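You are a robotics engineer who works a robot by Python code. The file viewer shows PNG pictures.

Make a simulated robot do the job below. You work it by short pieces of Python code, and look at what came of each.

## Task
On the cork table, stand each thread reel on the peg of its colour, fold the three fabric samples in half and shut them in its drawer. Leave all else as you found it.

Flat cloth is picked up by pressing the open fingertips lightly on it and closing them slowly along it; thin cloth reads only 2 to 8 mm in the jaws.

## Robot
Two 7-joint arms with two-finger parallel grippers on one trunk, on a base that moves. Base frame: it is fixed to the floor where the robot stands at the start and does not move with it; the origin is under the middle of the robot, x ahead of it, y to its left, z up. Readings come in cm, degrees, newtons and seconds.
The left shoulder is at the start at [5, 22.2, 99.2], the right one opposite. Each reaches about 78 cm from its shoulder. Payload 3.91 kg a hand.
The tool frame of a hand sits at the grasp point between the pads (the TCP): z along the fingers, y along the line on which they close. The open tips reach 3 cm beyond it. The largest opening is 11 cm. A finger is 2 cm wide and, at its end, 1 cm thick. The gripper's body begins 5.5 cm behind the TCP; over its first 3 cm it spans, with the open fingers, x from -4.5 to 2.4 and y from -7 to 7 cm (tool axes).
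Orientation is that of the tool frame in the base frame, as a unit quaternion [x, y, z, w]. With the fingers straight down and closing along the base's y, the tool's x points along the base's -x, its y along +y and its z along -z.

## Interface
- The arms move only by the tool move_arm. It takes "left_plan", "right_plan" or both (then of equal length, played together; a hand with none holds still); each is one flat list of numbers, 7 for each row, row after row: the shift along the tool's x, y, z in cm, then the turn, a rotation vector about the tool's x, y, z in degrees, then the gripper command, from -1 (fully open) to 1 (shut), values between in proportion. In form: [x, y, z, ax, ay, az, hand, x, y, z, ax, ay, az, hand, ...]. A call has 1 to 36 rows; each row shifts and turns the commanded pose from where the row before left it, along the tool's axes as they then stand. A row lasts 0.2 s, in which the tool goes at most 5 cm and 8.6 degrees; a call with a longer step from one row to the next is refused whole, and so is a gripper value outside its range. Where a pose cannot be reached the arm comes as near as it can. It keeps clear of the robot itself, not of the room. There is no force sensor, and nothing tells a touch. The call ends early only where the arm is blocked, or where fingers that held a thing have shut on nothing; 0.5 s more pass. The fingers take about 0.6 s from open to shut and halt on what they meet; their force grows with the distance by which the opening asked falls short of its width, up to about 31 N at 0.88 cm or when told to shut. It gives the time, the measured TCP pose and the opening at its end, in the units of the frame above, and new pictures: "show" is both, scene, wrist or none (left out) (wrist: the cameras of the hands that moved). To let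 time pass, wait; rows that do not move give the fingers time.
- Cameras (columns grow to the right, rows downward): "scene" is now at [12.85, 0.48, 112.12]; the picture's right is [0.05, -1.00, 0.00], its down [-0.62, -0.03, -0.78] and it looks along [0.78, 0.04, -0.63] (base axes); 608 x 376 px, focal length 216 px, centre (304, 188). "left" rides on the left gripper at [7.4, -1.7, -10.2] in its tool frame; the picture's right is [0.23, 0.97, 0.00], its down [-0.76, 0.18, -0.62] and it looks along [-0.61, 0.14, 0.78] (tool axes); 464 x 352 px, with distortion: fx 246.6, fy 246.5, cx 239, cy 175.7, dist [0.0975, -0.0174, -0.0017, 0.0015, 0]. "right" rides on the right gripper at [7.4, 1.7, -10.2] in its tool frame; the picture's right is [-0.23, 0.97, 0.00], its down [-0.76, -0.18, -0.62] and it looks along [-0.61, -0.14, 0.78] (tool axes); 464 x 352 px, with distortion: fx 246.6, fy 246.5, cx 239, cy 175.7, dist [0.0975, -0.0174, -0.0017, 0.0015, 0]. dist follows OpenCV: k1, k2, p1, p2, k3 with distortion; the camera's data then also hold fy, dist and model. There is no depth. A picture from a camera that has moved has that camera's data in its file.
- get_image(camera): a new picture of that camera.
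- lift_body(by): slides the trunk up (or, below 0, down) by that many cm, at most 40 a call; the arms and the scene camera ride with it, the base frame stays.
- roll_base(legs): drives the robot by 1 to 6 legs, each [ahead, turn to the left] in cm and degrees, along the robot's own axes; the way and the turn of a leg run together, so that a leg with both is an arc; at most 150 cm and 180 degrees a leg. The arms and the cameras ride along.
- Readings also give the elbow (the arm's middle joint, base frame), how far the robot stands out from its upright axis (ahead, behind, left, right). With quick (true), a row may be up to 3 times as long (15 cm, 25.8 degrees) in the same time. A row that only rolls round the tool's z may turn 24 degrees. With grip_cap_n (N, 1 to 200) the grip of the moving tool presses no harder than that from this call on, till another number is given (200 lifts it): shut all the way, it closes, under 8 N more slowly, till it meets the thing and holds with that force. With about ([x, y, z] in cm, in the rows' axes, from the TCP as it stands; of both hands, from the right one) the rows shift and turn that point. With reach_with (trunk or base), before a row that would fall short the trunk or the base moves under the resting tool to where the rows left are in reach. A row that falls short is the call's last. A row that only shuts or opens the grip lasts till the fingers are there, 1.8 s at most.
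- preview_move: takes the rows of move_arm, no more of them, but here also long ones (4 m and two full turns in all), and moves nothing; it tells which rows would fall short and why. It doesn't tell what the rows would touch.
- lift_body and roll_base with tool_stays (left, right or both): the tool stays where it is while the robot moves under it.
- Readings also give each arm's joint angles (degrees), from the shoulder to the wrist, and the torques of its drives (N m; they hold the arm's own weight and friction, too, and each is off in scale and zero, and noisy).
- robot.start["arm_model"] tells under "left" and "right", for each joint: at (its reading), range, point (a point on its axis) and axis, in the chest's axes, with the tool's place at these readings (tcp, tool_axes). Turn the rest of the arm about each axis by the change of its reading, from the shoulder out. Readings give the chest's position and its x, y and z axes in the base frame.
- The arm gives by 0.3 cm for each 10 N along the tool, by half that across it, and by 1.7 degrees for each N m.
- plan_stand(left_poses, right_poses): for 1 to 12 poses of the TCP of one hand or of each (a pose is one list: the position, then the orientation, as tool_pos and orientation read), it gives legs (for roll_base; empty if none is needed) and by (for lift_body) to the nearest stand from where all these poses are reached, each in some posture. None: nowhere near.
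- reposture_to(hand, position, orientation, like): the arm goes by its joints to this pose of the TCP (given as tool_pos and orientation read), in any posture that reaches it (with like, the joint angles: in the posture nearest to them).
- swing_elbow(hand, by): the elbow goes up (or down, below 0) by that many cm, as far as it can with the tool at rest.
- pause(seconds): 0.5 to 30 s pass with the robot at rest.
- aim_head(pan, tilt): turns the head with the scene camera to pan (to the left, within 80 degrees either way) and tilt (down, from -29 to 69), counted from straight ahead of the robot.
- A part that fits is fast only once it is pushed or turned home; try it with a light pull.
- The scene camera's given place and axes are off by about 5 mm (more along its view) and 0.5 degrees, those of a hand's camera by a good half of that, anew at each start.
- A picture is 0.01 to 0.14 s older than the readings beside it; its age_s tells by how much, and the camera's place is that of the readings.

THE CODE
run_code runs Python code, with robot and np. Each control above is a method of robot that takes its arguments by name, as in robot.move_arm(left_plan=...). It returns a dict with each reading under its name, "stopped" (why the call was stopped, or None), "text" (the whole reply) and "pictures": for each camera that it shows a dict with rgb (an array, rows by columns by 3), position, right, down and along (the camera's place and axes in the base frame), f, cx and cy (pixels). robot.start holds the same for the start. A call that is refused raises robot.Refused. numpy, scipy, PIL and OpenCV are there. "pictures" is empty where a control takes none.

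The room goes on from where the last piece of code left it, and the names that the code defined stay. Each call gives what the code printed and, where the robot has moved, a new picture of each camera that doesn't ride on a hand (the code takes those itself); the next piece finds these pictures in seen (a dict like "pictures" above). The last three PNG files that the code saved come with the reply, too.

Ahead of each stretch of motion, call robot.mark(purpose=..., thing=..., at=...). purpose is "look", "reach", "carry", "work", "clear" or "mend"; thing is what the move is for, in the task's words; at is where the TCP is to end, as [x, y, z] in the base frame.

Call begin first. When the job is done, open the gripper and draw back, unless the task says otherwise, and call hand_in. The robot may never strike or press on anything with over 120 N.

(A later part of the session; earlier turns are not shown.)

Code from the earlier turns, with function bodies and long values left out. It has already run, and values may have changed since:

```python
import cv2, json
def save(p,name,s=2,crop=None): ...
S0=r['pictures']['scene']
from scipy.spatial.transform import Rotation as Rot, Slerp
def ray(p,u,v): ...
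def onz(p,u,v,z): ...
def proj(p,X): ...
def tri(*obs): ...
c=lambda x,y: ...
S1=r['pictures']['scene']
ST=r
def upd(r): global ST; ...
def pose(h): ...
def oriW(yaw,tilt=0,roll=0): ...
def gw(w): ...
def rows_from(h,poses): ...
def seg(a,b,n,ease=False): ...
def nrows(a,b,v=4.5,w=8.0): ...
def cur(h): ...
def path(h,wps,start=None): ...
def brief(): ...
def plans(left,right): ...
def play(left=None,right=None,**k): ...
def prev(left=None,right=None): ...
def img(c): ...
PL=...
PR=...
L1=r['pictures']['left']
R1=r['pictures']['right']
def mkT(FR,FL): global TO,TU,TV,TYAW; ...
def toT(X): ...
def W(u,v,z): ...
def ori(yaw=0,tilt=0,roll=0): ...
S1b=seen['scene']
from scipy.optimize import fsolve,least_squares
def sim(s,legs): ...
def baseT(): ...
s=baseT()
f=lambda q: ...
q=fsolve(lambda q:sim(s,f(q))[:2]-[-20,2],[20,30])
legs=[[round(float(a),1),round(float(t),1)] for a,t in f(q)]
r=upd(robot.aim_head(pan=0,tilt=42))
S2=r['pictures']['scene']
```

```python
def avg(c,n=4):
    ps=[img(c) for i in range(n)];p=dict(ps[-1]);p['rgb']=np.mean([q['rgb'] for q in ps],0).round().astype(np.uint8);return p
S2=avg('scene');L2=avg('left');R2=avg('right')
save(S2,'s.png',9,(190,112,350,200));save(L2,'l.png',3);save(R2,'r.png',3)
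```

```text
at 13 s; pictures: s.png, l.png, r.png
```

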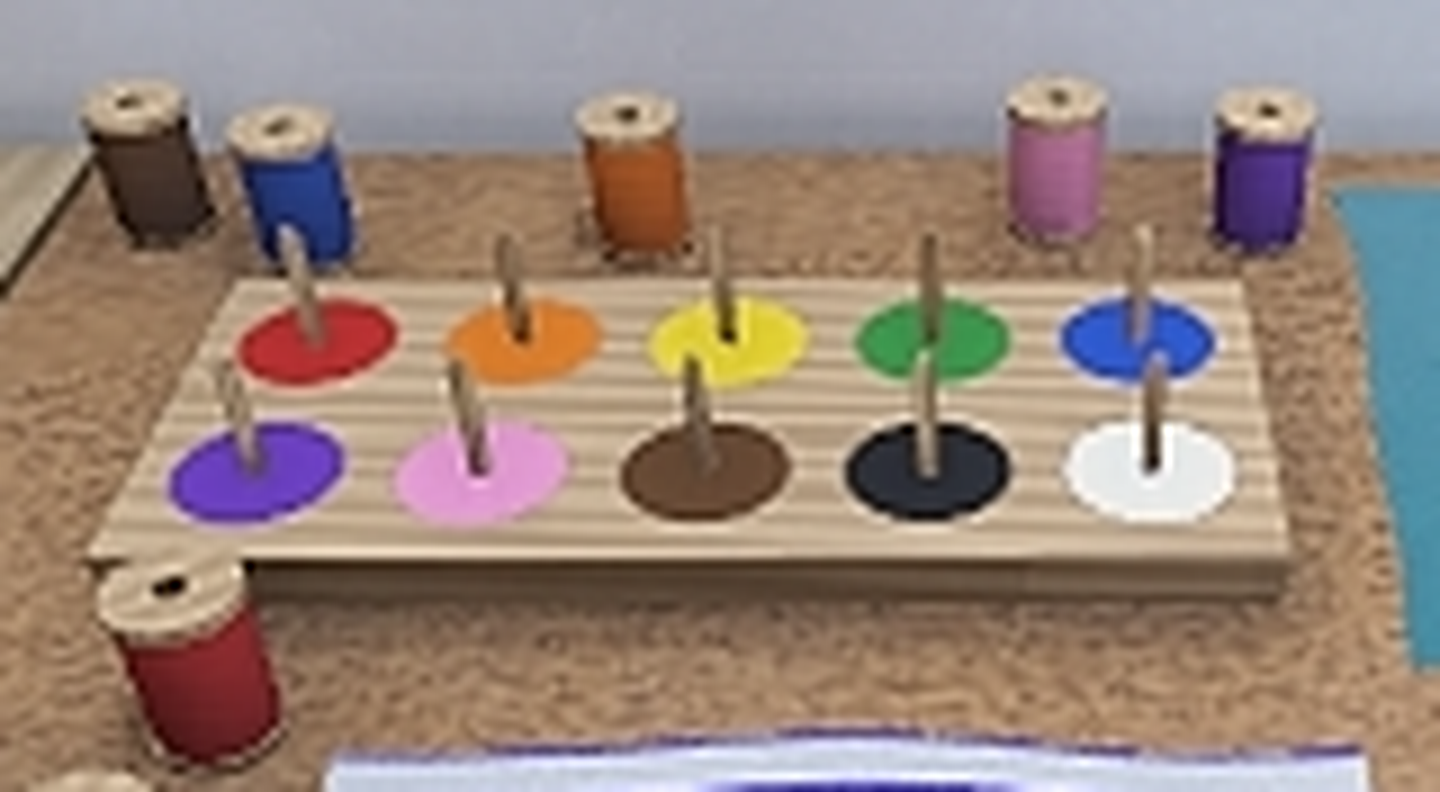

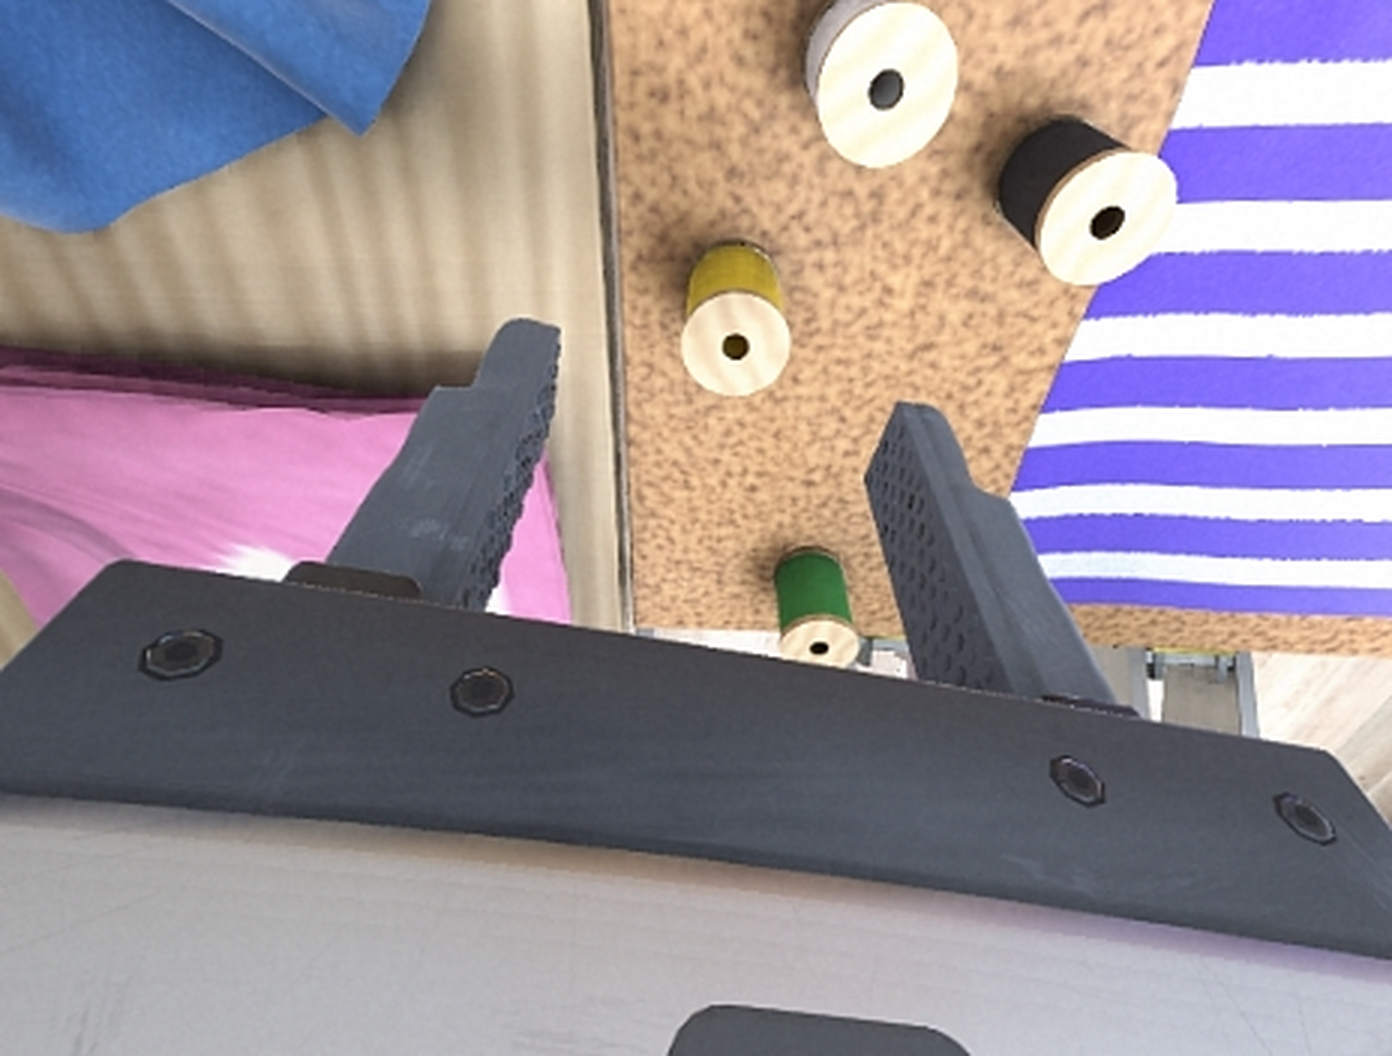

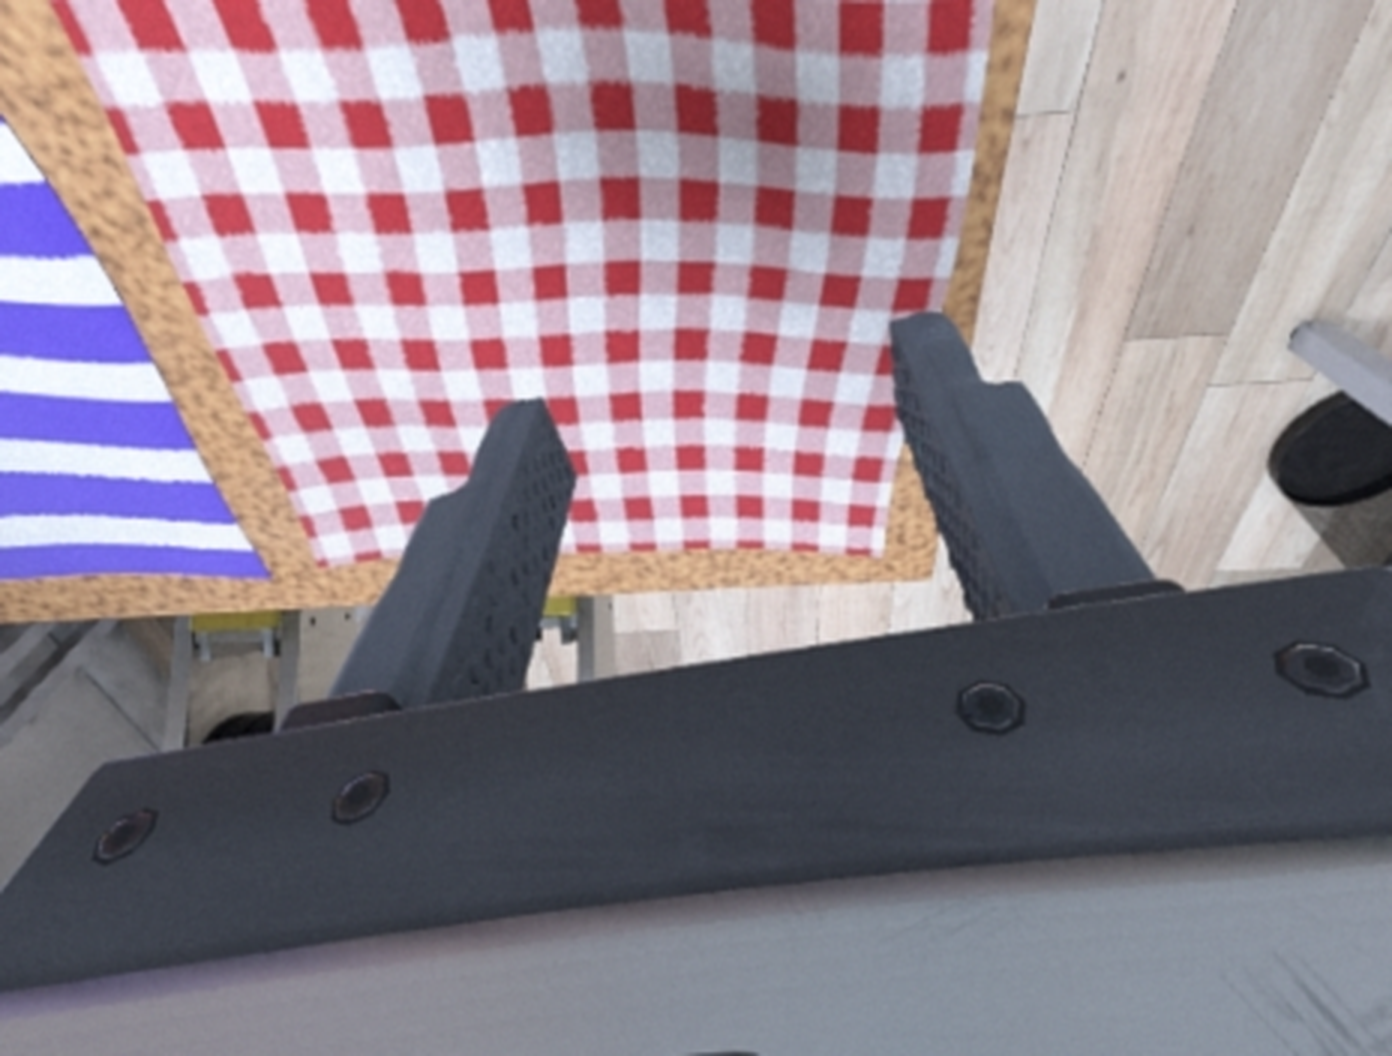

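```python
def hole(p,u,v,rad=4):
    g=p['rgb'].astype(float)[...,0];u0,v0=int(u),int(v)
    for it in range(3):
        ys,xs=np.mgrid[int(v)-rad-1:int(v)+rad+2,int(u)-rad-1:int(u)+rad+2]
        ok=(ys>=0)&(xs>=0)&(ys<g.shape[0])&(xs<g.shape[1])
        a=g[np.clip(ys,0,g.shape[0]-1),np.clip(xs,0,g.shape[1]-1)];m=(((xs+.5-u)**2+(ys+.5-v)**2)<=rad**2)&ok
        hi=np.percentile(a[m],80);lo=a[m].min();w=np.clip((hi-0.2*(hi-lo)-a)/(0.5*(hi-lo)),0,1)*m
        u,v=((xs+.5)*w).sum()/w.sum(),((ys+.5)*w).sum()/w.sum()
    return u,v
c2=lambda x,y:(x/9+190,y/9+112)
sc=dict(green=(274/2.5,756/2.5),yellow=(334/2.5,551/2.5),white=(425/2.5,484/2.5),black=(495/2.5,510/2.5),red=c2(171,586),brown=c2(130,102),blue=c2(278,127),orange=c2(627,114),pink=c2(1058,97),purple=c2(1267,110))
for k in sc: sc[k]=hole(S2,*sc[k],rad=dict(green=6,yellow=4,white=3,black=4,red=3).get(k,2))
lc=dict(green=hole(L2,819/3,648/3,5),yellow=hole(L2,735/3,346/3,8),white=hole(L2,886/3,89/3,11),black=hole(L2,1107/3,222/3,10))
for k in lc:
    X,e=tri((S2,*sc[k]),(L2,*lc[k]));print(k,toT(X),e)
for n,a,b in [('FR',(1489/2.5,861/2.5),(933/3,577/3)),('s2',(915/2.5,819/2.5),(272/3,577/3)),('g1',(955/2.5,809/2.5),(318/3,566/3)),('g2',(1421/2.5,821/2.5),(883/3,555/3))]:
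    X,e=tri((S2,*a),(R2,*b));print(n,toT(X),e)
X,e=tri((S2,116/2.5,882/2.5),(L2,636/3,628/3));print('FL',toT(X),e)
X,e=tri((S2,116/2.5,882/2.5),(S0,*c(93,405)));print('FL',toT(X),e)
X,e=tri((S2,1489/2.5,861/2.5),(S0,*c(1375,730)));print('FR',toT(X),e)
for n,a,b in [('red',c2(317,342),(348/12+270,262/12+85)),('white',c2(1150,470),(967/12+270,433/12+85)),('purpletop',c2(1267,110),(1213/12+270,218/12+85))]:
    X,e=tri((S2,*a),(S0,*b));print(n,toT(X),e)
```

```text
green [ 3.78 26.44 82.93] [0.12, 0.12]
yellow [16.71 30.74 83.23] [0.11, 0.11]
white [23.15 27.71 83.34] [0.0, 0.0]
black [20.51 21.5  83.2 ] [0.05, 0.05]
FR [  0.33 -35.72  77.76] [0.07, 0.07]
s2 [ 2.22 -6.1  78.18] [0.0, 0.0]
g1 [ 2.72 -8.34 78.19] [0.05, 0.05]
g2 [  2.06 -33.3   78.16] [0.01, 0.01]
FL [-0.39 34.25 78.31] [0.14, 0.14]
FL [-0.66 33.96 79.13] [0.25, 0.25]
FR [  0.28 -35.1   78.37] [0.11, 0.11]
red [41.06 22.5  81.69] [0.1, 0.1]
white [35.32 -1.1  81.31] [0.03, 0.03]
purpletop [50.81 -5.41 83.97] [0.11, 0.11]
at 13 s; pictures: none, as the robot has not moved
```

```python
pegpx=dict(red=(317,342),orange=(524,342),yellow=(729,342),green=(934,340),blue=(1138,340),purple=(257,472),pink=(482,472),brown=(706,470),black=(928,470),white=(1150,470))
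for zb in (79.5,80):
  print(zb,{k:toT(onz(S2,*c2(*v),zb))[:2] for k,v in pegpx.items()})
print('board front top/bottom',toT(onz(S2,*c2(1000,560),79.7)),toT(onz(S2,*c2(1000,598),78)))
REEL={k:toT(onz(S2,*v,83.15)) for k,v in sc.items()};print(REEL)
for n,q in dict(t1=(868,465),t2=(1138,469),t3=(1043,335),t4=(845,332),s1=(444,826),s2=(915,819),s3=(853,488),s4=(567,490),g1=(955,809),g2=(1421,821),g3=(1172,491),g4=(891,486),BR=(1045,323),BL=(500,322)).items(): print(n,toT(onz(S2,q[0]/2.5,q[1]/2.5,78.15)))
P=path('left',[(W(33,16,93),ori(-8,35),gw(5.5))]);prev(P)
P2=P+path('left',[(W(51.5,14,88),ori(-8,35),gw(5.5)),(W(51.5,14,82.5),None,None)],start=P[-1]);prev(P2)
```

```text
79.5 {'red': array([44.62, 23.9 ]), 'orange': array([44.61, 17.55]), 'yellow': array([44.59, 11.26]), 'green': array([44.69,  4.97]), 'blue': array([44.67, -1.3 ]), 'purple': array([37.84, 23.77]), 'pink': array([37.83, 17.44]), 'brown': array([37.91, 11.16]), 'black': array([37.89,  4.92]), 'white': array([37.87, -1.33])}
80 {'red': array([43.82, 23.56]), 'orange': array([43.81, 17.31]), 'yellow': array([43.79, 11.12]), 'green': array([43.88,  4.93]), 'blue': array([43.87, -1.24]), 'purple': array([37.15, 23.43]), 'pink': array([37.13, 17.21]), 'brown': array([37.21, 11.03]), 'black': array([37.19,  4.88]), 'white': array([37.18, -1.27])}
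board front top/bottom [33.56  2.86 79.7 ] [34.05  2.88 78.  ]
{'green': array([ 3.65, 26.39, 83.15]), 'yellow': array([16.73, 30.92, 83.15]), 'white': array([23.36, 27.88, 83.15]), 'black': array([20.6 , 21.5 , 83.15]), 'red': array([28.26, 22.01, 83.15]), 'brown': array([53.41, 31.48, 83.15]), 'blue': array([51.6 , 26.11, 83.15]), 'orange': array([52.39, 15.03, 83.15]), 'pink': array([53.6 ,  1.02, 83.15]), 'purple': array([52.66, -5.75, 83.15])}
t1 [31.06 -7.93 78.15]
t2 [ 30.43 -32.9   78.15]
t3 [ 56.14 -34.16  78.15]
t4 [57.01 -8.88 78.15]
s1 [ 1.97 19.17 78.15]
s2 [ 2.23 -6.1  78.15]
s3 [27.96 -6.12 78.15]
s4 [27.78 19.36 78.15]
g1 [ 2.7  -8.39 78.15]
g2 [  2.06 -33.32  78.15]
g3 [ 27.5  -34.4   78.15]
g4 [28.21 -9.56 78.15]
BR [ 59.42 -35.71  78.15]
BL [59.91 36.7  78.15]
every row is in reach
every row is in reach
at 13 s; pictures: scene
```

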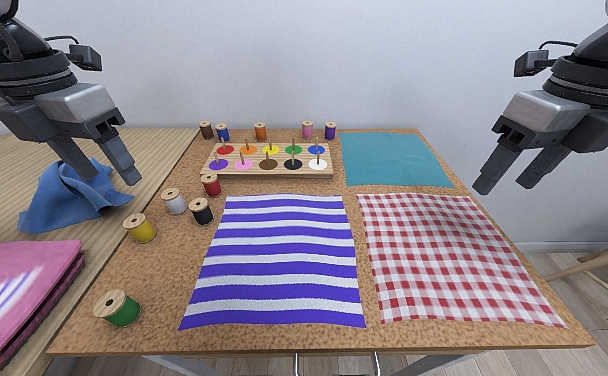

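```python
def mark(p,t,X): robot.mark(purpose=p,thing=t,at=[round(float(x),1) for x in X])
def briefT():
    for h in ('left','right'):
        p,R=pose(h);z=R.apply([0,0,1]);y=R.apply([0,1,0])
        print(h,toT(p),'tilt',round(np.degrees(np.arccos(-z[2])),1),'yaw',round((np.degrees(np.arctan2(y[1],y[0]))+90-TYAW+180)%360-180,1),'yz',round(np.degrees(np.arcsin(y[2])),1),'w',ST[h+'_grip_width'],'q',ST[h+'_joint angles'],'el',toT(np.array(ST[h+'_elbow'])))
    print('base',baseT(),'chest z',ST['chest position'][2],'t',ST['time_s'])
mark('reach','orange thread reel',W(52.4,15,82.5))
P=path('left',[(W(33,17,92),ori(-8,35),gw(5.5),3.5)])
play(P);briefT()
L3=avg('left');save(L3,'l.png',3)
```

```text
left [32.93 16.94 91.97] tilt 34.9 yaw -7.9 yz -0.2 w 5.5 q [117.4, 41.4, -108.3, 107.1, -100.8, 65.6, 61.5] el [  6.75  42.82 109.5 ]
right [ 16.52 -26.72  93.02] tilt 0.1 yaw 10.1 yz -0.1 w 6.5 q [122.0, 68.0, -101.2, 116.5, -70.9, 101.2, 39.0] el [ -3.31 -46.78 105.8 ]
base [-19.53   2.72  -0.1 ] chest z 99.22 t 14.9
at 15 s; pictures: scene, l.png
```

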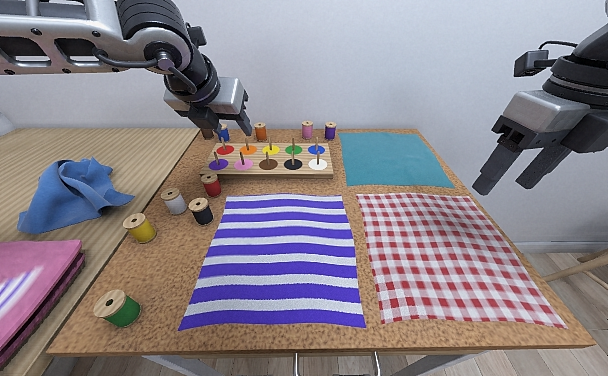

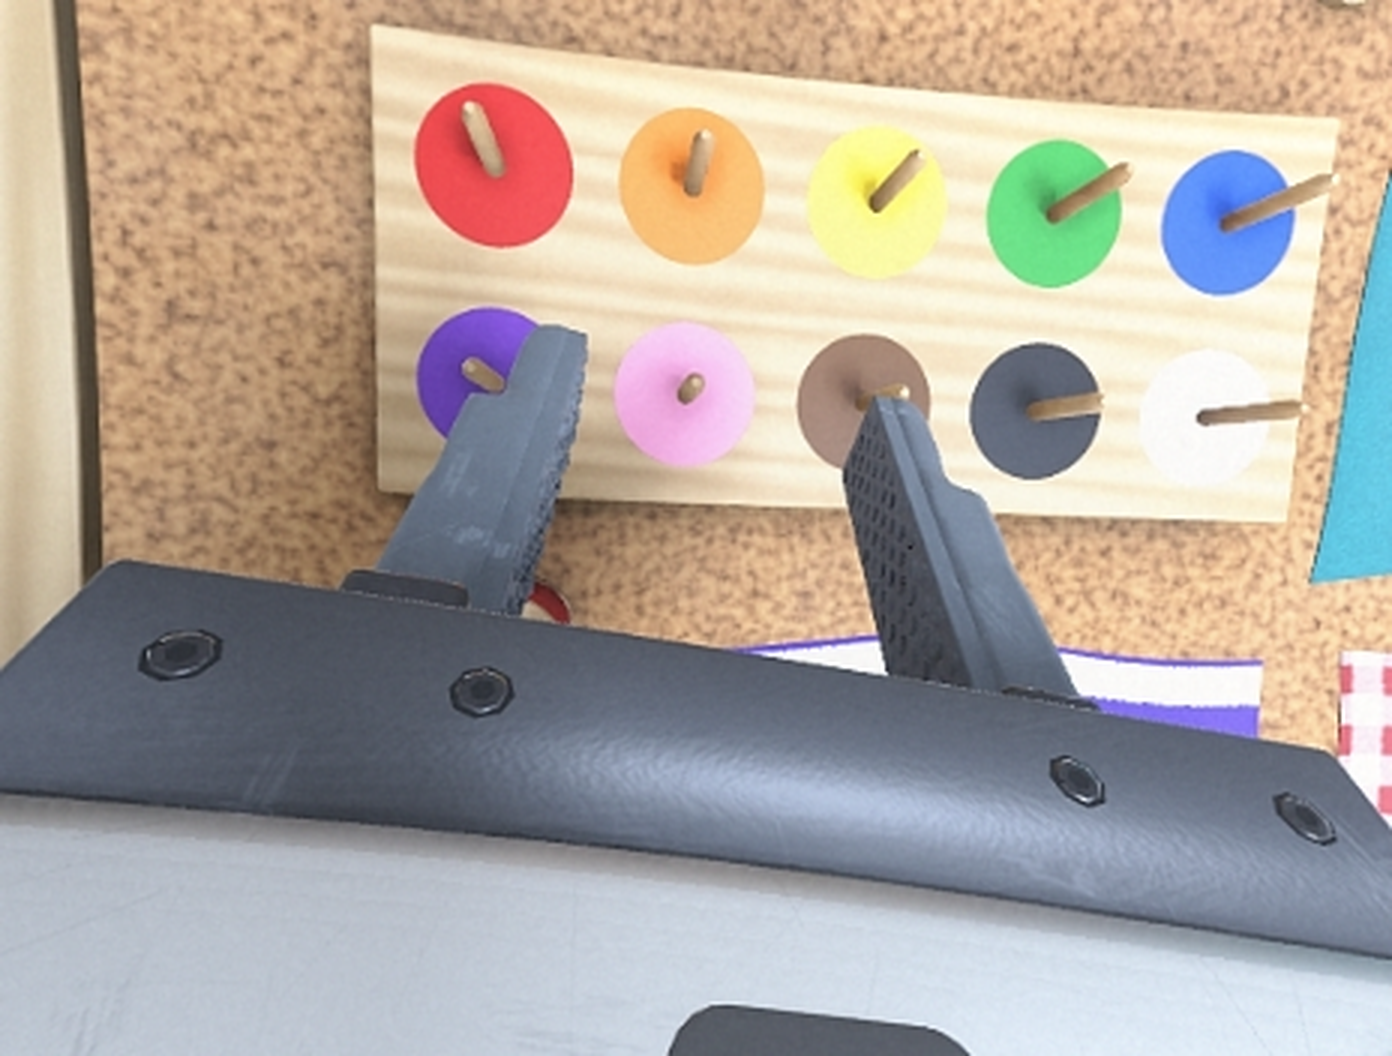

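```python
from scipy.ndimage import map_coordinates, gaussian_filter1d
def camM(p): return np.array([p['right'],p['down'],p['along']]).T
def corr(p,d):
    M=camM(p);U,_,Vt=np.linalg.svd(M);M=U@Vt;q=dict(p);q['position']=np.array(p['position'])+M@d[:3]
    M2=M@Rot.from_rotvec(d[3:6],degrees=True).as_matrix();q['right'],q['down'],q['along']=M2.T;return q
def Kof(p): return np.array([[p['f'],0,p['cx']],[0,p.get('fy',p['f']),p['cy']],[0,0,1]]),np.array(p.get('dist',np.zeros(5)),float)
def projN(p,X):
    K,D=Kof(p);cc=(np.atleast_2d(X)-p['position'])@camM(p);return cv2.projectPoints(np.ascontiguousarray(cc),np.zeros(3),np.zeros(3),K,D)[0][:,0]
def normN(p,uv):
    K,D=Kof(p);xy=cv2.undistortPoints(np.array(uv,float)[:,None].copy(),K,D)[:,0];return np.c_[xy,np.ones(len(xy))]
def backN(p,n,z):
    d=n@camM(p).T;return p['position']+d*((z-p['position'][2])/d[:,2])[:,None]
def edges(p,C,r,span=0.35,n=48,thr=18):
    a=np.linspace(0,2*np.pi,n,endpoint=False);rs=np.linspace(r-span,r+span,29);im=p['rgb'].astype(float);out=[]
    for t in a:
        X=np.array(C)+np.outer(rs,[np.cos(t),np.sin(t),0]);uv=projN(p,X)
        if uv.min()<1.5 or uv[:,0].max()>im.shape[1]-1.5 or uv[:,1].max()>im.shape[0]-1.5: continue
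        pr=np.stack([map_coordinates(im[...,k],[uv[:,1]-.5,uv[:,0]-.5],order=1) for k in range(3)],1)
        L=np.linalg.norm(uv[-1]-uv[0])/28
        g=np.linalg.norm(gaussian_filter1d(pr,max(0.7/L,0.8),axis=0,order=1,mode='nearest'),axis=1)/L
        i=g.argmax()
        if i<2 or i>26 or g[i]<thr: continue
        den=g[i-1]-2*g[i]+g[i+1];o=0.5*(g[i-1]-g[i+1])/den if den<0 else 0
        out.append(uv[i]+o*(uv[i+1]-uv[i-1])/2)
    return np.array(out).reshape(-1,2)
def circfit(p,C,r,spans=(0.6,0.3,0.2),fixr=False,thr=18):
    C=np.array(C,float);pts=np.zeros((0,2))
    for s in spans:
        pts=edges(p,C,r,s,thr=thr)
        if len(pts)<12: return None
        X=backN(p,normN(p,pts),C[2])[:,:2]
        f=lambda q:np.linalg.norm(X-q[:2],axis=1)-(r if fixr else q[2])
        q=least_squares(f,[C[0],C[1],r],loss='cauchy',f_scale=0.04).x;C[:2]=q[:2]
        if not fixr:r=q[2]
    e=np.abs(f(q));tol=max(0.06,0.6*np.linalg.norm(C-p['position'])/p['f']*1.0);return C,r,pts[e<tol]
NAMES=['red','orange','yellow','green','blue','purple','pink','brown','black','white']
for k in NAMES:
    C0=onz(S2,*c2(*pegpx[k]),79.8)
    a=circfit(S2,C0,2.3,(0.7,0.5),thr=10);b=circfit(L3,C0,2.3,thr=8)
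    if a and b:
        X,e=tri((S2,*proj(S2,a[0])),(L3,*proj(L3,b[0])));print(k,toT(a[0]),round(a[1],2),len(a[2]),toT(b[0]),round(b[1],2),len(b[2]),toT(X),e)
for k in ('white','black','yellow','green'):
    b=circfit(L2,onz(L2,*lc[k],83.15),1.85);print(k,toT(b[0]),b[1],len(b[2]))
```

```text
red [44.16 23.65 79.8 ] 2.34 47 [44.53 23.63 79.8 ] 2.68 10 [44.62 23.76 79.54] [0.08, 0.08]
orange [44.11 17.43 79.8 ] 2.37 41 [44.11 17.45 79.8 ] 2.13 8 [44.13 17.44 79.79] [0.01, 0.01]
yellow [44.17 11.19 79.8 ] 2.34 42 [44.07 11.16 79.8 ] 1.87 15 [44.04 11.18 79.88] [0.01, 0.01]
green [44.2   4.96 79.8 ] 2.35 44 [44.07  4.87 79.8 ] 1.92 16 [44.01  4.95 79.93] [0.0, 0.0]
blue [44.2  -1.25 79.8 ] 2.33 45 [44.15 -1.44 79.8 ] 1.89 19 [44.06 -1.27 79.94] [0.05, 0.05]
purple [37.42 23.55 79.8 ] 2.35 48 [37.87 23.97 79.8 ] 2.29 14 [37.99 23.95 79.38] [0.12, 0.12]
pink [37.43 17.33 79.8 ] 2.32 42 [37.75 17.64 79.8 ] 2.36 8 [37.84 17.55 79.48] [0.08, 0.08]
brown [37.45 11.09 79.8 ] 2.36 45 [37.9  10.77 79.8 ] 2.17 9 [37.81 10.96 79.69] [0.22, 0.22]
black [37.48  4.89 79.8 ] 2.33 47 [37.77  4.97 79.8 ] 2.44 9 [37.79  4.88 79.6 ] [0.03, 0.03]
white [37.46 -1.31 79.8 ] 2.39 46 [37.98 -1.67 79.8 ] 2.25 11 [37.88 -1.48 79.71] [0.22, 0.22]
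white [23.11 27.65 83.15] 1.5680270424683016 40
black [20.47 21.53 83.15] 1.5724791543470291 42
yellow [16.74 30.66 83.15] 1.5683408731491104 48
green [ 4.12 26.42 83.15] 1.5741388161655596 31
at 15 s; pictures: none, as the robot has not moved
```

```python
l3=dict(red=(494,167),orange=(692,187),yellow=(877,203),green=(1054,214),blue=(1228,222),purple=(491,381),pink=(684,394),brown=(864,403),black=(1036,411),white=(1204,417))
for k in NAMES:
    X,e=tri((S2,*c2(*pegpx[k])),(L3,l3[k][0]/3,l3[k][1]/3));print(k,toT(X),e,toT(onz(L3,l3[k][0]/3,l3[k][1]/3,79.8)))
print({k:v for k,v in L3.items() if k!='rgb'},pose('left')[0])
```

```text
red [41.7  22.6  81.34] [0.06, 0.06] [42.28 22.8  79.8 ]
orange [41.87 16.78 81.19] [0.04, 0.04] [42.36 16.71 79.8 ]
yellow [41.99 10.89 81.06] [0.1, 0.1] [42.4  10.58 79.8 ]
green [42.14  4.96 80.95] [0.17, 0.17] [42.47  4.48 79.8 ]
blue [42.29 -1.02 80.82] [0.18, 0.18] [42.56 -1.63 79.8 ]
purple [35.71 22.68 81.04] [0.06, 0.06] [35.86 22.83 79.8 ]
pink [35.75 16.76 80.99] [0.02, 0.02] [35.87 16.68 79.8 ]
brown [35.84 10.82 80.94] [0.08, 0.08] [35.93 10.52 79.8 ]
black [35.9   4.89 80.85] [0.11, 0.11] [35.96  4.41 79.8 ]
white [35.98 -1.07 80.73] [0.15, 0.15] [36.02 -1.65 79.8 ]
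{'position': array([ 96.77,   6.68, 104.61]), 'right': array([-0.3 , -0.94,  0.13]), 'down': array([-0.95,  0.31,  0.08]), 'along': array([-0.11, -0.1 , -0.99]), 'f': 246.6, 'cx': 239.0, 'cy': 175.7, 'fy': 246.5, 'dist': array([ 0.1 , -0.02, -0.  ,  0.  ,  0.  ]), 'model': 'radial', 'age_s': 0.017} [95.86  5.19 91.97]
at 15 s; pictures: none, as the robot has not moved
```

```python
VIEWS=[]
def addview(p,cam,circ=None,pts=None,tag=''):
    v=dict(p=p,cam=cam,circ={k:normN(p,x) for k,x in (circ or {}).items()},pts={k:normN(p,[x]) for k,x in (pts or {}).items()},tag=tag);VIEWS.append(v);return v
cs={};cl={}
for k in NAMES:
    a=circfit(S2,onz(S2,*c2(*pegpx[k]),79.8),2.33,(0.7,0.5),thr=10);cs['d_'+k]=a[2]
    b=circfit(L3,onz(L3,l3[k][0]/3,l3[k][1]/3,79.8),2.3,(0.4,0.25),thr=5)
    print(k,toT(b[0]),round(b[1],2),len(b[2]))
    if len(b[2])>20: cl['d_'+k]=b[2]
ps={'h_'+k:v for k,v in sc.items()}
ps.update(t_FR=(1489/2.5,861/2.5),t_FL=(116/2.5,882/2.5),c_s2=(915/2.5,819/2.5),c_g1=(955/2.5,809/2.5),c_g2=(1421/2.5,821/2.5),c_t1=(868/2.5,465/2.5),c_s3=(853/2.5,488/2.5),c_g4=(891/2.5,486/2.5),
  b_1=c2(88,557),b_2=c2(1292,560),b_3=c2(1241,282),b_4=c2(238,280))
addview(S2,'scene',cs,ps,'S2')
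c2l={}
for k in ('white','black','yellow','green'): c2l['r_'+k]=circfit(L2,onz(L2,*lc[k],83.15),1.57,(0.25,0.15))[2]
pl={'h_'+k:v for k,v in lc.items()};pl['t_FL']=(636/3,628/3)
addview(L2,'left',c2l,pl,'L2')
addview(R2,'right',None,dict(t_FR=(933/3,577/3),c_s2=(272/3,577/3),c_g1=(318/3,566/3),c_g2=(883/3,555/3)),'R2')
addview(L3,'left',cl,dict(b_1=(378/3,490/3),b_2=(1287/3,521/3),b_3=(1339/3,121/3),b_4=(370/3,24/3),c_t1=(1310/3,583/3),c_s3=(1262/3,661/3),c_g4=(1339/3,651/3)),'L3')
PAR=dict(rack=np.array([36.5,11,0,6.6,6.15,80.2,2.3]),reel=np.array([83.1,1.57]),zt=np.array([78.0]),scene=np.zeros(6),left=np.zeros(6),right=np.zeros(6))
for k in NAMES: PAR['h_'+k]=REEL[k][:2].copy()
for k,v in VIEWS[0]['pts'].items():
    if k[0] in 'tcb': PAR[k]=toT(backN(S2,v,80 if k[0]=='b' else 78)[0])[:2]
def pegT(k,Q=None):
    u,v,y,pu,pv,z,rd=(Q or PAR)['rack'];i=NAMES.index(k);a=pu*(1-i//5);b=pv*(2-i%5);y=np.radians(y)
    return np.array([u+a*np.cos(y)-b*np.sin(y),v+a*np.sin(y)+b*np.cos(y),z])
def ptof(k,Q):
    if k[0]=='d': return W(*pegT(k[2:],Q))
    if k[0] in 'rh': return W(*Q['h_'+k[2:]],Q['reel'][0])
    return W(*Q[k],{'t':Q['zt'][0],'c':Q['zt'][0]+0.15,'b':Q['rack'][5]}[k[0]])
def BA(verbose=True):
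    for i,v in enumerate(VIEWS): PAR.setdefault('v%d'%i,np.zeros(6))
    keys=list(PAR);sz=[len(PAR[k]) for k in keys]
    un=lambda x:dict(zip(keys,np.split(x,np.cumsum(sz)[:-1])))
    def res(x,det=False):
        Q=un(x);o=[Q['scene']/[.4,.4,.7,.5,.5,.5],Q['left']/0.3,Q['right']/0.3];D={}
        for i,v in enumerate(VIEWS):
            p=corr(v['p'],Q[v['cam']]+Q['v%d'%i]);o.append(Q['v%d'%i]/[.04,.04,.04,.06,.06,.06]);M=camM(p)
            for k,n in v['circ'].items():
                C=ptof(k,Q);X=backN(p,n,C[2]);e=(np.linalg.norm(X-C,axis=1)-(Q['rack'][6] if k[0]=='d' else Q['reel'][1]))*p['f']/np.linalg.norm(C-p['position']);o.append(e/0.9);D[v['tag'],k]=np.sqrt((e**2).mean())
            for k,n in v['pts'].items():
                cc=(ptof(k,Q)-p['position'])@M;e=(cc[:2]/cc[2]-n[0,:2])*p['f'];o.append(e/(0.4 if k[0]=='h' else 0.8));D[v['tag'],k]=np.linalg.norm(e)
        return D if det else np.concatenate(o)
    s=least_squares(res,np.concatenate([PAR[k] for k in keys]).astype(float),loss='soft_l1',f_scale=2)
    PAR.update(un(s.x));sd=un(np.sqrt(np.diag(np.linalg.pinv(s.jac.T@s.jac))))
    if verbose:
        for k in ('rack','reel','zt','scene','left','right'): print(k,PAR[k],'+-',sd[k])
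        print('bad',{k:round(e,1) for k,e in res(s.x,True).items() if e>0.9})
        print('views',[np.abs(PAR['v%d'%i]).max().round(2) for i in range(len(VIEWS))])
BA();print({k:PAR['h_'+k] for k in NAMES})
```

```text
red [42.28 22.76 79.8 ] 2.33 48
orange [42.33 16.68 79.8 ] 2.34 48
yellow [42.37 10.57 79.8 ] 2.35 43
green [42.43  4.47 79.8 ] 2.33 47
blue [42.49 -1.64 79.8 ] 2.33 47
purple [35.75 22.67 79.8 ] 2.37 27
pink [35.83 16.63 79.8 ] 2.33 46
brown [35.88 10.52 79.8 ] 2.33 40
black [35.92  4.42 79.8 ] 2.34 47
white [35.96 -1.69 79.8 ] 2.38 40
rack [35.81 10.68  0.64  6.38  5.98 80.28  2.29] +- [0.19 0.23 0.22 0.04 0.04 0.29 0.02]
reel [82.72  1.61] +- [0.24 0.01]
zt [78.06] +- [0.28]
scene [-0.05  0.05  0.28 -0.48  0.19 -0.27] +- [0.24 0.23 0.18 0.15 0.2  0.15]
left [ 0.05  0.01 -0.03 -0.08 -0.07 -0.19] +- [0.25 0.2  0.16 0.16 0.12 0.22]
right [-0.03  0.14  0.29 -0.07  0.    0.03] +- [0.25 0.22 0.24 0.28 0.28 0.22]
bad {('S2', 't_FR'): np.float64(0.9), ('S2', 'b_2'): np.float64(1.2)}
views [np.float64(0.01), np.float64(0.01), np.float64(0.0), np.float64(0.01)]
{'red': array([27.92, 21.77]), 'orange': array([51.55, 14.79]), 'yellow': array([16.5 , 30.63]), 'green': array([ 3.57, 26.26]), 'blue': array([50.65, 25.68]), 'purple': array([52.08, -5.76]), 'pink': array([52.91,  0.96]), 'brown': array([52.34, 30.92]), 'black': array([20.34, 21.3 ]), 'white': array([23.04, 27.58])}
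at 15 s; pictures: none, as the robot has not moved
```

```python
def cc_(p,cam): return corr(p,PAR[cam])
q=cc_(L3,'left')
for k,t in dict(red=(470,106),blue=(1333,180),white=(1307,408),green=(1128,167),black=(1102,402)).items():
    o,d=ray(q,t[0]/3,t[1]/3);C=W(*pegT(k));s=((C-o)[:2]@d[:2])/(d[:2]@d[:2]);print(k,toT(o+s*d),pegT(k))
print('hole dia',33/3/246.6*np.linalg.norm(L2['position']-ptof('h_white',PAR)),'peg dia',19/3/246.6*22.5)
def tcp_for(Xg,R,off=1.0): return np.array(Xg)-R.apply([0,0,off])
Rg=ori(-4,35)
u,v=PAR['h_orange']
P=path('left',[(tcp_for(W(u-1.0,v,87.5),Rg),Rg,gw(5.0),4)])
play(P);briefT()
L4=avg('left');save(L4,'l.png',3)
```

```text
red [42.06 22.7  84.01] [42.06 22.71 80.28]
blue [42.34 -1.21 83.85] [42.32 -1.21 80.28]
white [35.96 -1.28 83.99] [35.94 -1.29 80.28]
green [42.33  4.82 83.84] [42.26  4.77 80.28]
black [35.88  4.7  83.74] [35.88  4.7  80.28]
hole dia 0.9402322370964373 peg dia 0.5778588807785888
left [50.03 14.85 88.3 ] tilt 34.8 yaw -4.2 yz 0.1 w 4.9 q [101.6, 15.0, -105.5, 51.1, -93.1, 58.0, 36.2] el [ 14.32  30.28 104.6 ]
right [ 16.54 -26.73  93.01] tilt 0.1 yaw 10.1 yz -0.1 w 6.5 q [122.0, 68.0, -101.2, 116.4, -70.9, 101.2, 39.0] el [ -3.31 -46.78 105.7 ]
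base [-19.53   2.72  -0.1 ] chest z 99.2 t 16.6
at 17 s; pictures: scene, l.png
```

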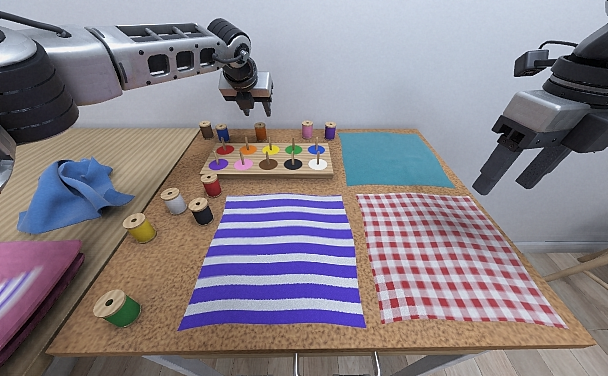

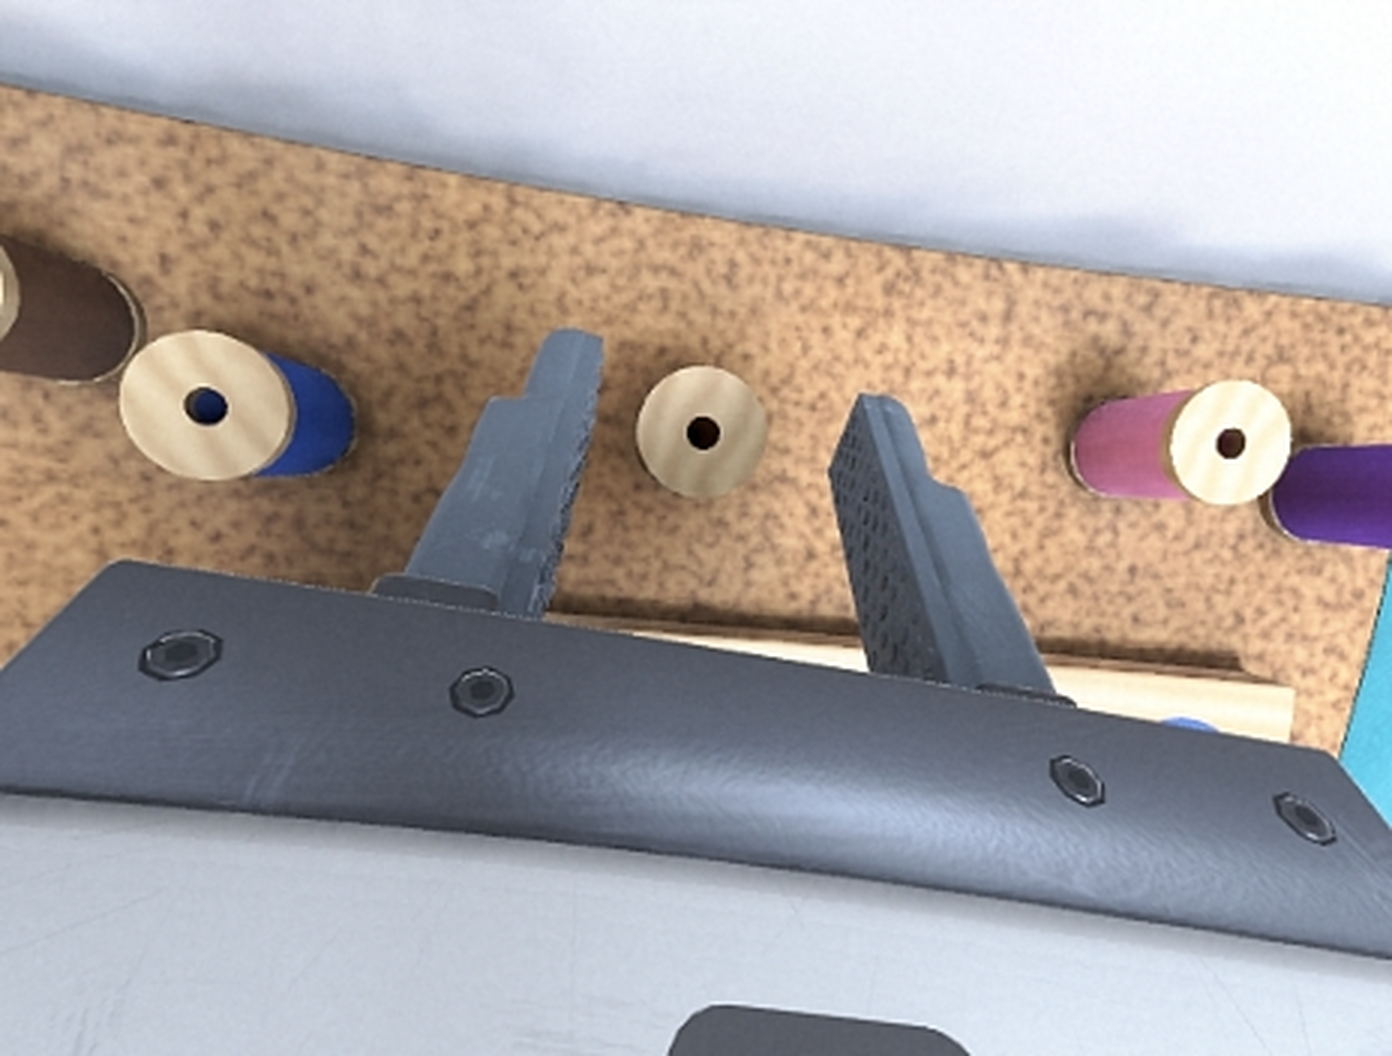

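```python
def measure(p,cam,reels=(),discs=(),tag='',add=True):
    q=cc_(p,cam);circ={}
    for k in reels:
        b=circfit(q,ptof('r_'+k,PAR),PAR['reel'][1],(0.4,0.2,0.12),thr=6)
        if b and len(b[2])>=20: circ['r_'+k]=b[2];print('reel',k,toT(b[0]),round(b[1],2),len(b[2]),'was',PAR['h_'+k])
    for k in discs:
        b=circfit(q,ptof('d_'+k,PAR),PAR['rack'][6],(0.3,0.15),thr=5,fixr=True)
        if b and len(b[2])>=18: circ['d_'+k]=b[2];print('disc',k,toT(b[0])-pegT(k),len(b[2]))
    if add: return addview(p,cam,circ,None,tag)
v=measure(L4,'left',['orange','blue','pink'],tag='L4')
for k,(a,b,rad) in dict(orange=(703,433,9),blue=(206,405,11),pink=(1230,442,8)).items():
    h=hole(L4,a/3,b/3,rad);print(k,toT(onz(cc_(L4,'left'),*h,PAR['reel'][0])));v['pts']['h_'+k]=normN(L4,[h])
BA();print({k:PAR['h_'+k] for k in NAMES})
```

```text
reel orange [51.33 14.66 82.72] 1.6 44 was [51.55 14.79]
reel blue [50.44 25.53 82.72] 1.61 48 was [50.65 25.68]
reel pink [52.67  0.89 82.72] 1.61 48 was [52.91  0.96]
orange [51.32 14.65 82.72]
blue [50.44 25.53 82.72]
pink [52.67  0.9  82.72]
rack [35.8  10.64  0.53  6.39  5.99 80.22  2.29] +- [0.15 0.22 0.18 0.04 0.03 0.27 0.01]
reel [82.72  1.6 ] +- [0.23 0.01]
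zt [78.03] +- [0.27]
scene [-0.07  0.06  0.27 -0.53  0.26 -0.2 ] +- [0.23 0.22 0.16 0.13 0.18 0.13]
left [ 0.07 -0.01  0.   -0.11 -0.09 -0.09] +- [0.24 0.17 0.16 0.16 0.11 0.18]
right [-0.03  0.17  0.32 -0.09  0.01  0.06] +- [0.25 0.21 0.24 0.28 0.28 0.21]
bad {('S2', 't_FR'): np.float64(1.0), ('S2', 'c_g4'): np.float64(1.0), ('S2', 'b_2'): np.float64(1.2)}
views [np.float64(0.01), np.float64(0.01), np.float64(0.01), np.float64(0.01), np.float64(0.01)]
{'red': array([27.88, 21.71]), 'orange': array([51.34, 14.64]), 'yellow': array([16.5, 30.6]), 'green': array([ 3.57, 26.26]), 'blue': array([50.48, 25.5 ]), 'purple': array([51.9 , -5.82]), 'pink': array([52.66,  0.9 ]), 'brown': array([52.23, 30.79]), 'black': array([20.32, 21.28]), 'white': array([23.02, 27.54])}
at 17 s; pictures: none, as the robot has not moved
```

```python
ZG=81.5;HELD={}
def grasp(h,k,Rg,w=5.0,uv=None):
    u,v=PAR['h_'+k] if uv is None else uv;T=tcp_for(W(u,v,ZG),Rg)
    P=path(h,[(T+[0,0,3.0],Rg,gw(w),3.5),(T,Rg,gw(w),2.0)]);P+=[P[-1]]
    P+=[(T,Rg,1.0)]
    r=play(**{h:P},grip_cap_n=14);print('grip',ST[h+'_grip_width'],toT(pose(h)[0])-toT(T))
    p,R=pose(h);HELD[h]=dict(k=k,R=R,top=R.inv().apply(W(u,v,PAR['reel'][0])-p),ax=R.inv().apply([0,0,1]));return r
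def held_top(h,p=None):
    # reel's top centre in the tool frame, from the wrist picture
    p=p or avg(h,2);q=cc_(p,h);tp,R=pose(h);C=tp+R.apply(HELD[h]['top'])
    b=circfit(q,C,PAR['reel'][1],(0.35,0.2,0.1),thr=5)
    hh=hole(p,*proj(q,b[0]),rad=16);Ch=onz(q,*hh,C[2])
    Cs=q['position']+(b[0]-q['position'])*PAR['reel'][1]/b[1]
    print('held: circle',R.inv().apply(b[0]-tp),'r',round(b[1],3),len(b[2]),'hole',R.inv().apply(Ch-tp),'scaled',R.inv().apply(Cs-tp),'expected',HELD[h]['top'],'px',np.round(hh,1))
    return p,R.inv().apply((b[0]+Ch)/2-tp)
grasp('left','orange',Rg);briefT()
L5,t=held_top('left');save(L5,'l.png',3)
```

```text
grip 3.05 [-0.   -0.04  0.01]
left [50.77 14.64 82.33] tilt 35.4 yaw -3.7 yz 0.2 w 3.05 q [95.6, 13.4, -107.4, 48.8, -96.5, 51.9, 38.6] el [ 14.92  29.54 101.5 ]
right [ 16.53 -26.73  93.01] tilt 0.1 yaw 10.1 yz -0.1 w 6.5 q [122.0, 68.0, -101.2, 116.4, -70.9, 101.2, 39.0] el [ -3.31 -46.78 105.7 ]
base [-19.53   2.72  -0.1 ] chest z 99.2 t 18.8
held: circle [0.71 0.09 0.02] r 1.598 45 hole [ 0.65  0.08 -0.02] scaled [0.69 0.1  0.06] expected [ 0.7  -0.03  0.01] px [244.  154.6]
at 19 s; pictures: scene, l.png
```

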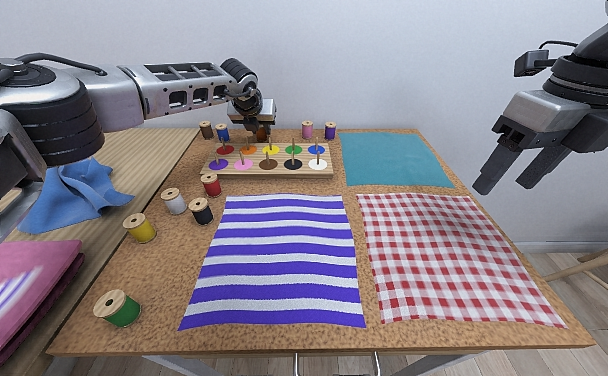

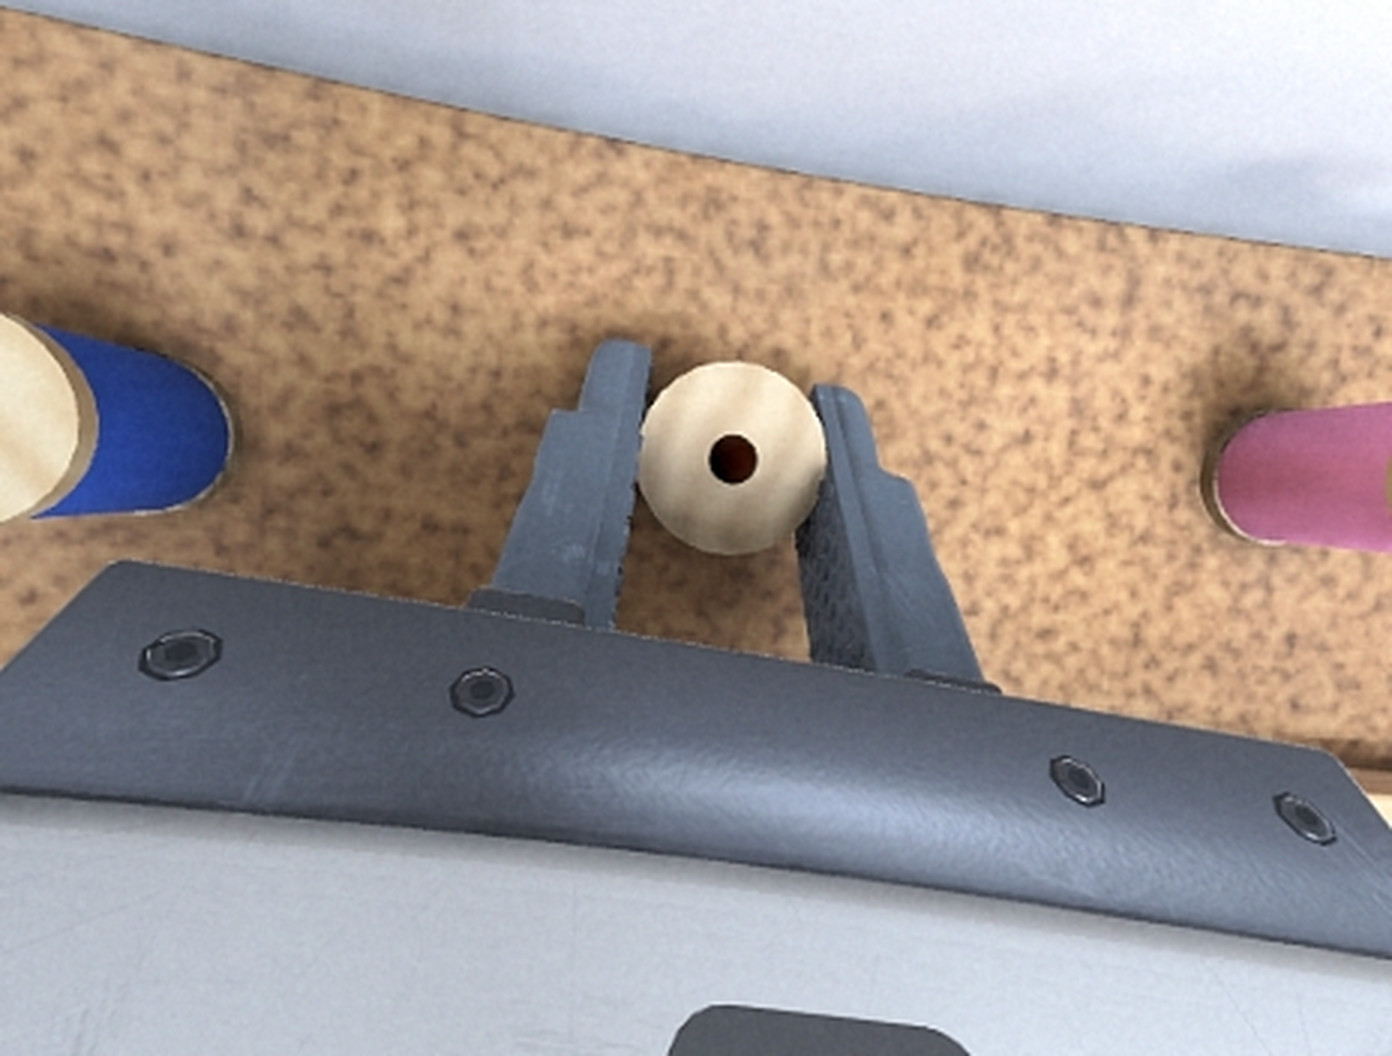

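```python
HELD['left']['top']=t
def reelH(): return PAR['reel'][0]-PAR['zt'][0]
def upright(h,yaw):
    # tool orientation with the held reel upright and the given heading
    R=HELD[h]['R'];y=R.apply([0,1,0]);y0=np.degrees(np.arctan2(y[1],y[0]))+90-TYAW
    return Rot.from_euler('z',yaw-y0,degrees=True)*R
def tcp_over(h,k,R,zbot):
    X=W(*pegT(k));X[2]=zbot+reelH();return X-R.apply(HELD[h]['top'])
def smooth(h,pts,R1,g,v=4.0,turn_from=0.15,start=None):
    # rounded path through pts; the turn is spread along it
    a=start or cur(h);Q=np.array([a[0]]+[np.array(x,float) for x in pts])
    for it in range(3):
        N=[Q[0]]
        for i in range(len(Q)-1):
            d=Q[i+1]-Q[i];L=np.linalg.norm(d);f=min(0.25,(2.0/2**it)/max(L,1e-6))
            if i>0:N.append(Q[i]+f*d)
            if i<len(Q)-2:N.append(Q[i+1]-f*d)
        N.append(Q[-1]);Q=np.array(N)
    s=np.r_[0,np.cumsum(np.linalg.norm(np.diff(Q,axis=0),axis=1))];rv=(a[1].inv()*R1).as_rotvec();ang=np.degrees(np.linalg.norm(rv))
    n=int(np.ceil(max(s[-1]/v*1.15,ang/8.0/(1-turn_from)*1.2,2)));out=[]
    for i in range(1,n+1):
        t=i/n;t=0.65*t+0.35*(3*t*t-2*t**3);f=np.clip((t-turn_from)/(1-turn_from),0,1)
        out.append((np.array([np.interp(t*s[-1],s,Q[:,j]) for j in range(3)]),a[1]*Rot.from_rotvec(rv*f),a[2]+(g-a[2])*f))
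    return out
def carry(h,yaw,lift=7.6,via=()):
    k=HELD[h]['k'];R=upright(h,yaw);T=tcp_over(h,k,R,84.5);p=pose(h)[0]
    mark('carry',k+' thread reel',tcp_over(h,k,R,PAR['rack'][5]))
    up=p+[0,0,lift];return smooth(h,[up,*via,np.r_[T[:2],up[2]],T],R,1.0,3.5)+[(T,R,1.0)]
def align(h,discs):
    # where the held reel's bore is against its peg, from this one picture
    p,t=held_top(h);q=cc_(p,h);tp,R=pose(h);ds=[];k=HELD[h]['k']
    for d in discs:
        b=circfit(q,ptof('d_'+d,PAR),PAR['rack'][6],(0.3,0.15),thr=5,fixr=True)
        if b and len(b[2])>=14: e=toT(b[0])-pegT(d);ds.append(e[:2]);print(' disc',d,e[:2],len(b[2]))
    e=np.median(ds,0) if ds else np.zeros(2)
    top=tp+R.apply(t);bot=top-R.apply(HELD[h]['ax'])*reelH()
    print(' top',toT(top),'bottom',toT(bot),'peg',pegT(k)[:2]+e,'err',toT(bot)[:2]-pegT(k)[:2]-e)
    HELD[h]['top']=t;HELD[h]['e']=e;return p
play(carry('left',-4,7.0));briefT()
L6=align('left',['red','orange','yellow','green','blue']);save(L6,'l.png',3);save(img('scene'),'s.png',8,(190,85,350,185))
```

```text
left [41.58 16.86 88.87] tilt 35.0 yaw -4.1 yz 0.1 w 3.04 q [109.8, 31.2, -109.9, 84.9, -100.6, 59.6, 55.1] el [ 10.68  38.31 107.5 ]
right [ 16.53 -26.74  93.  ] tilt 0.3 yaw 10.1 yz -0.2 w 6.5 q [121.9, 68.0, -101.2, 116.5, -70.9, 101.2, 39.0] el [ -3.31 -46.78 105.7 ]
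base [-19.53   2.72  -0.1 ] chest z 99.22 t 20.5
held: circle [0.71 0.09 0.02] r 1.596 46 hole [0.71 0.12 0.02] scaled [0.68 0.1  0.08] expected [0.68 0.09 0.  ] px [245.1 153.4]
 disc red [0.03 0.  ] 40
 disc orange [0.01 0.03] 16
 disc yellow [ 0.02 -0.02] 30
 disc green [ 0.02 -0.  ] 47
 disc blue [0.02 0.  ] 46
 top [42.16 16.72 89.26] bottom [42.13 16.73 84.56] peg [42.15 16.69] err [-0.02  0.04]
at 20 s; pictures: scene, l.png, s.png
```

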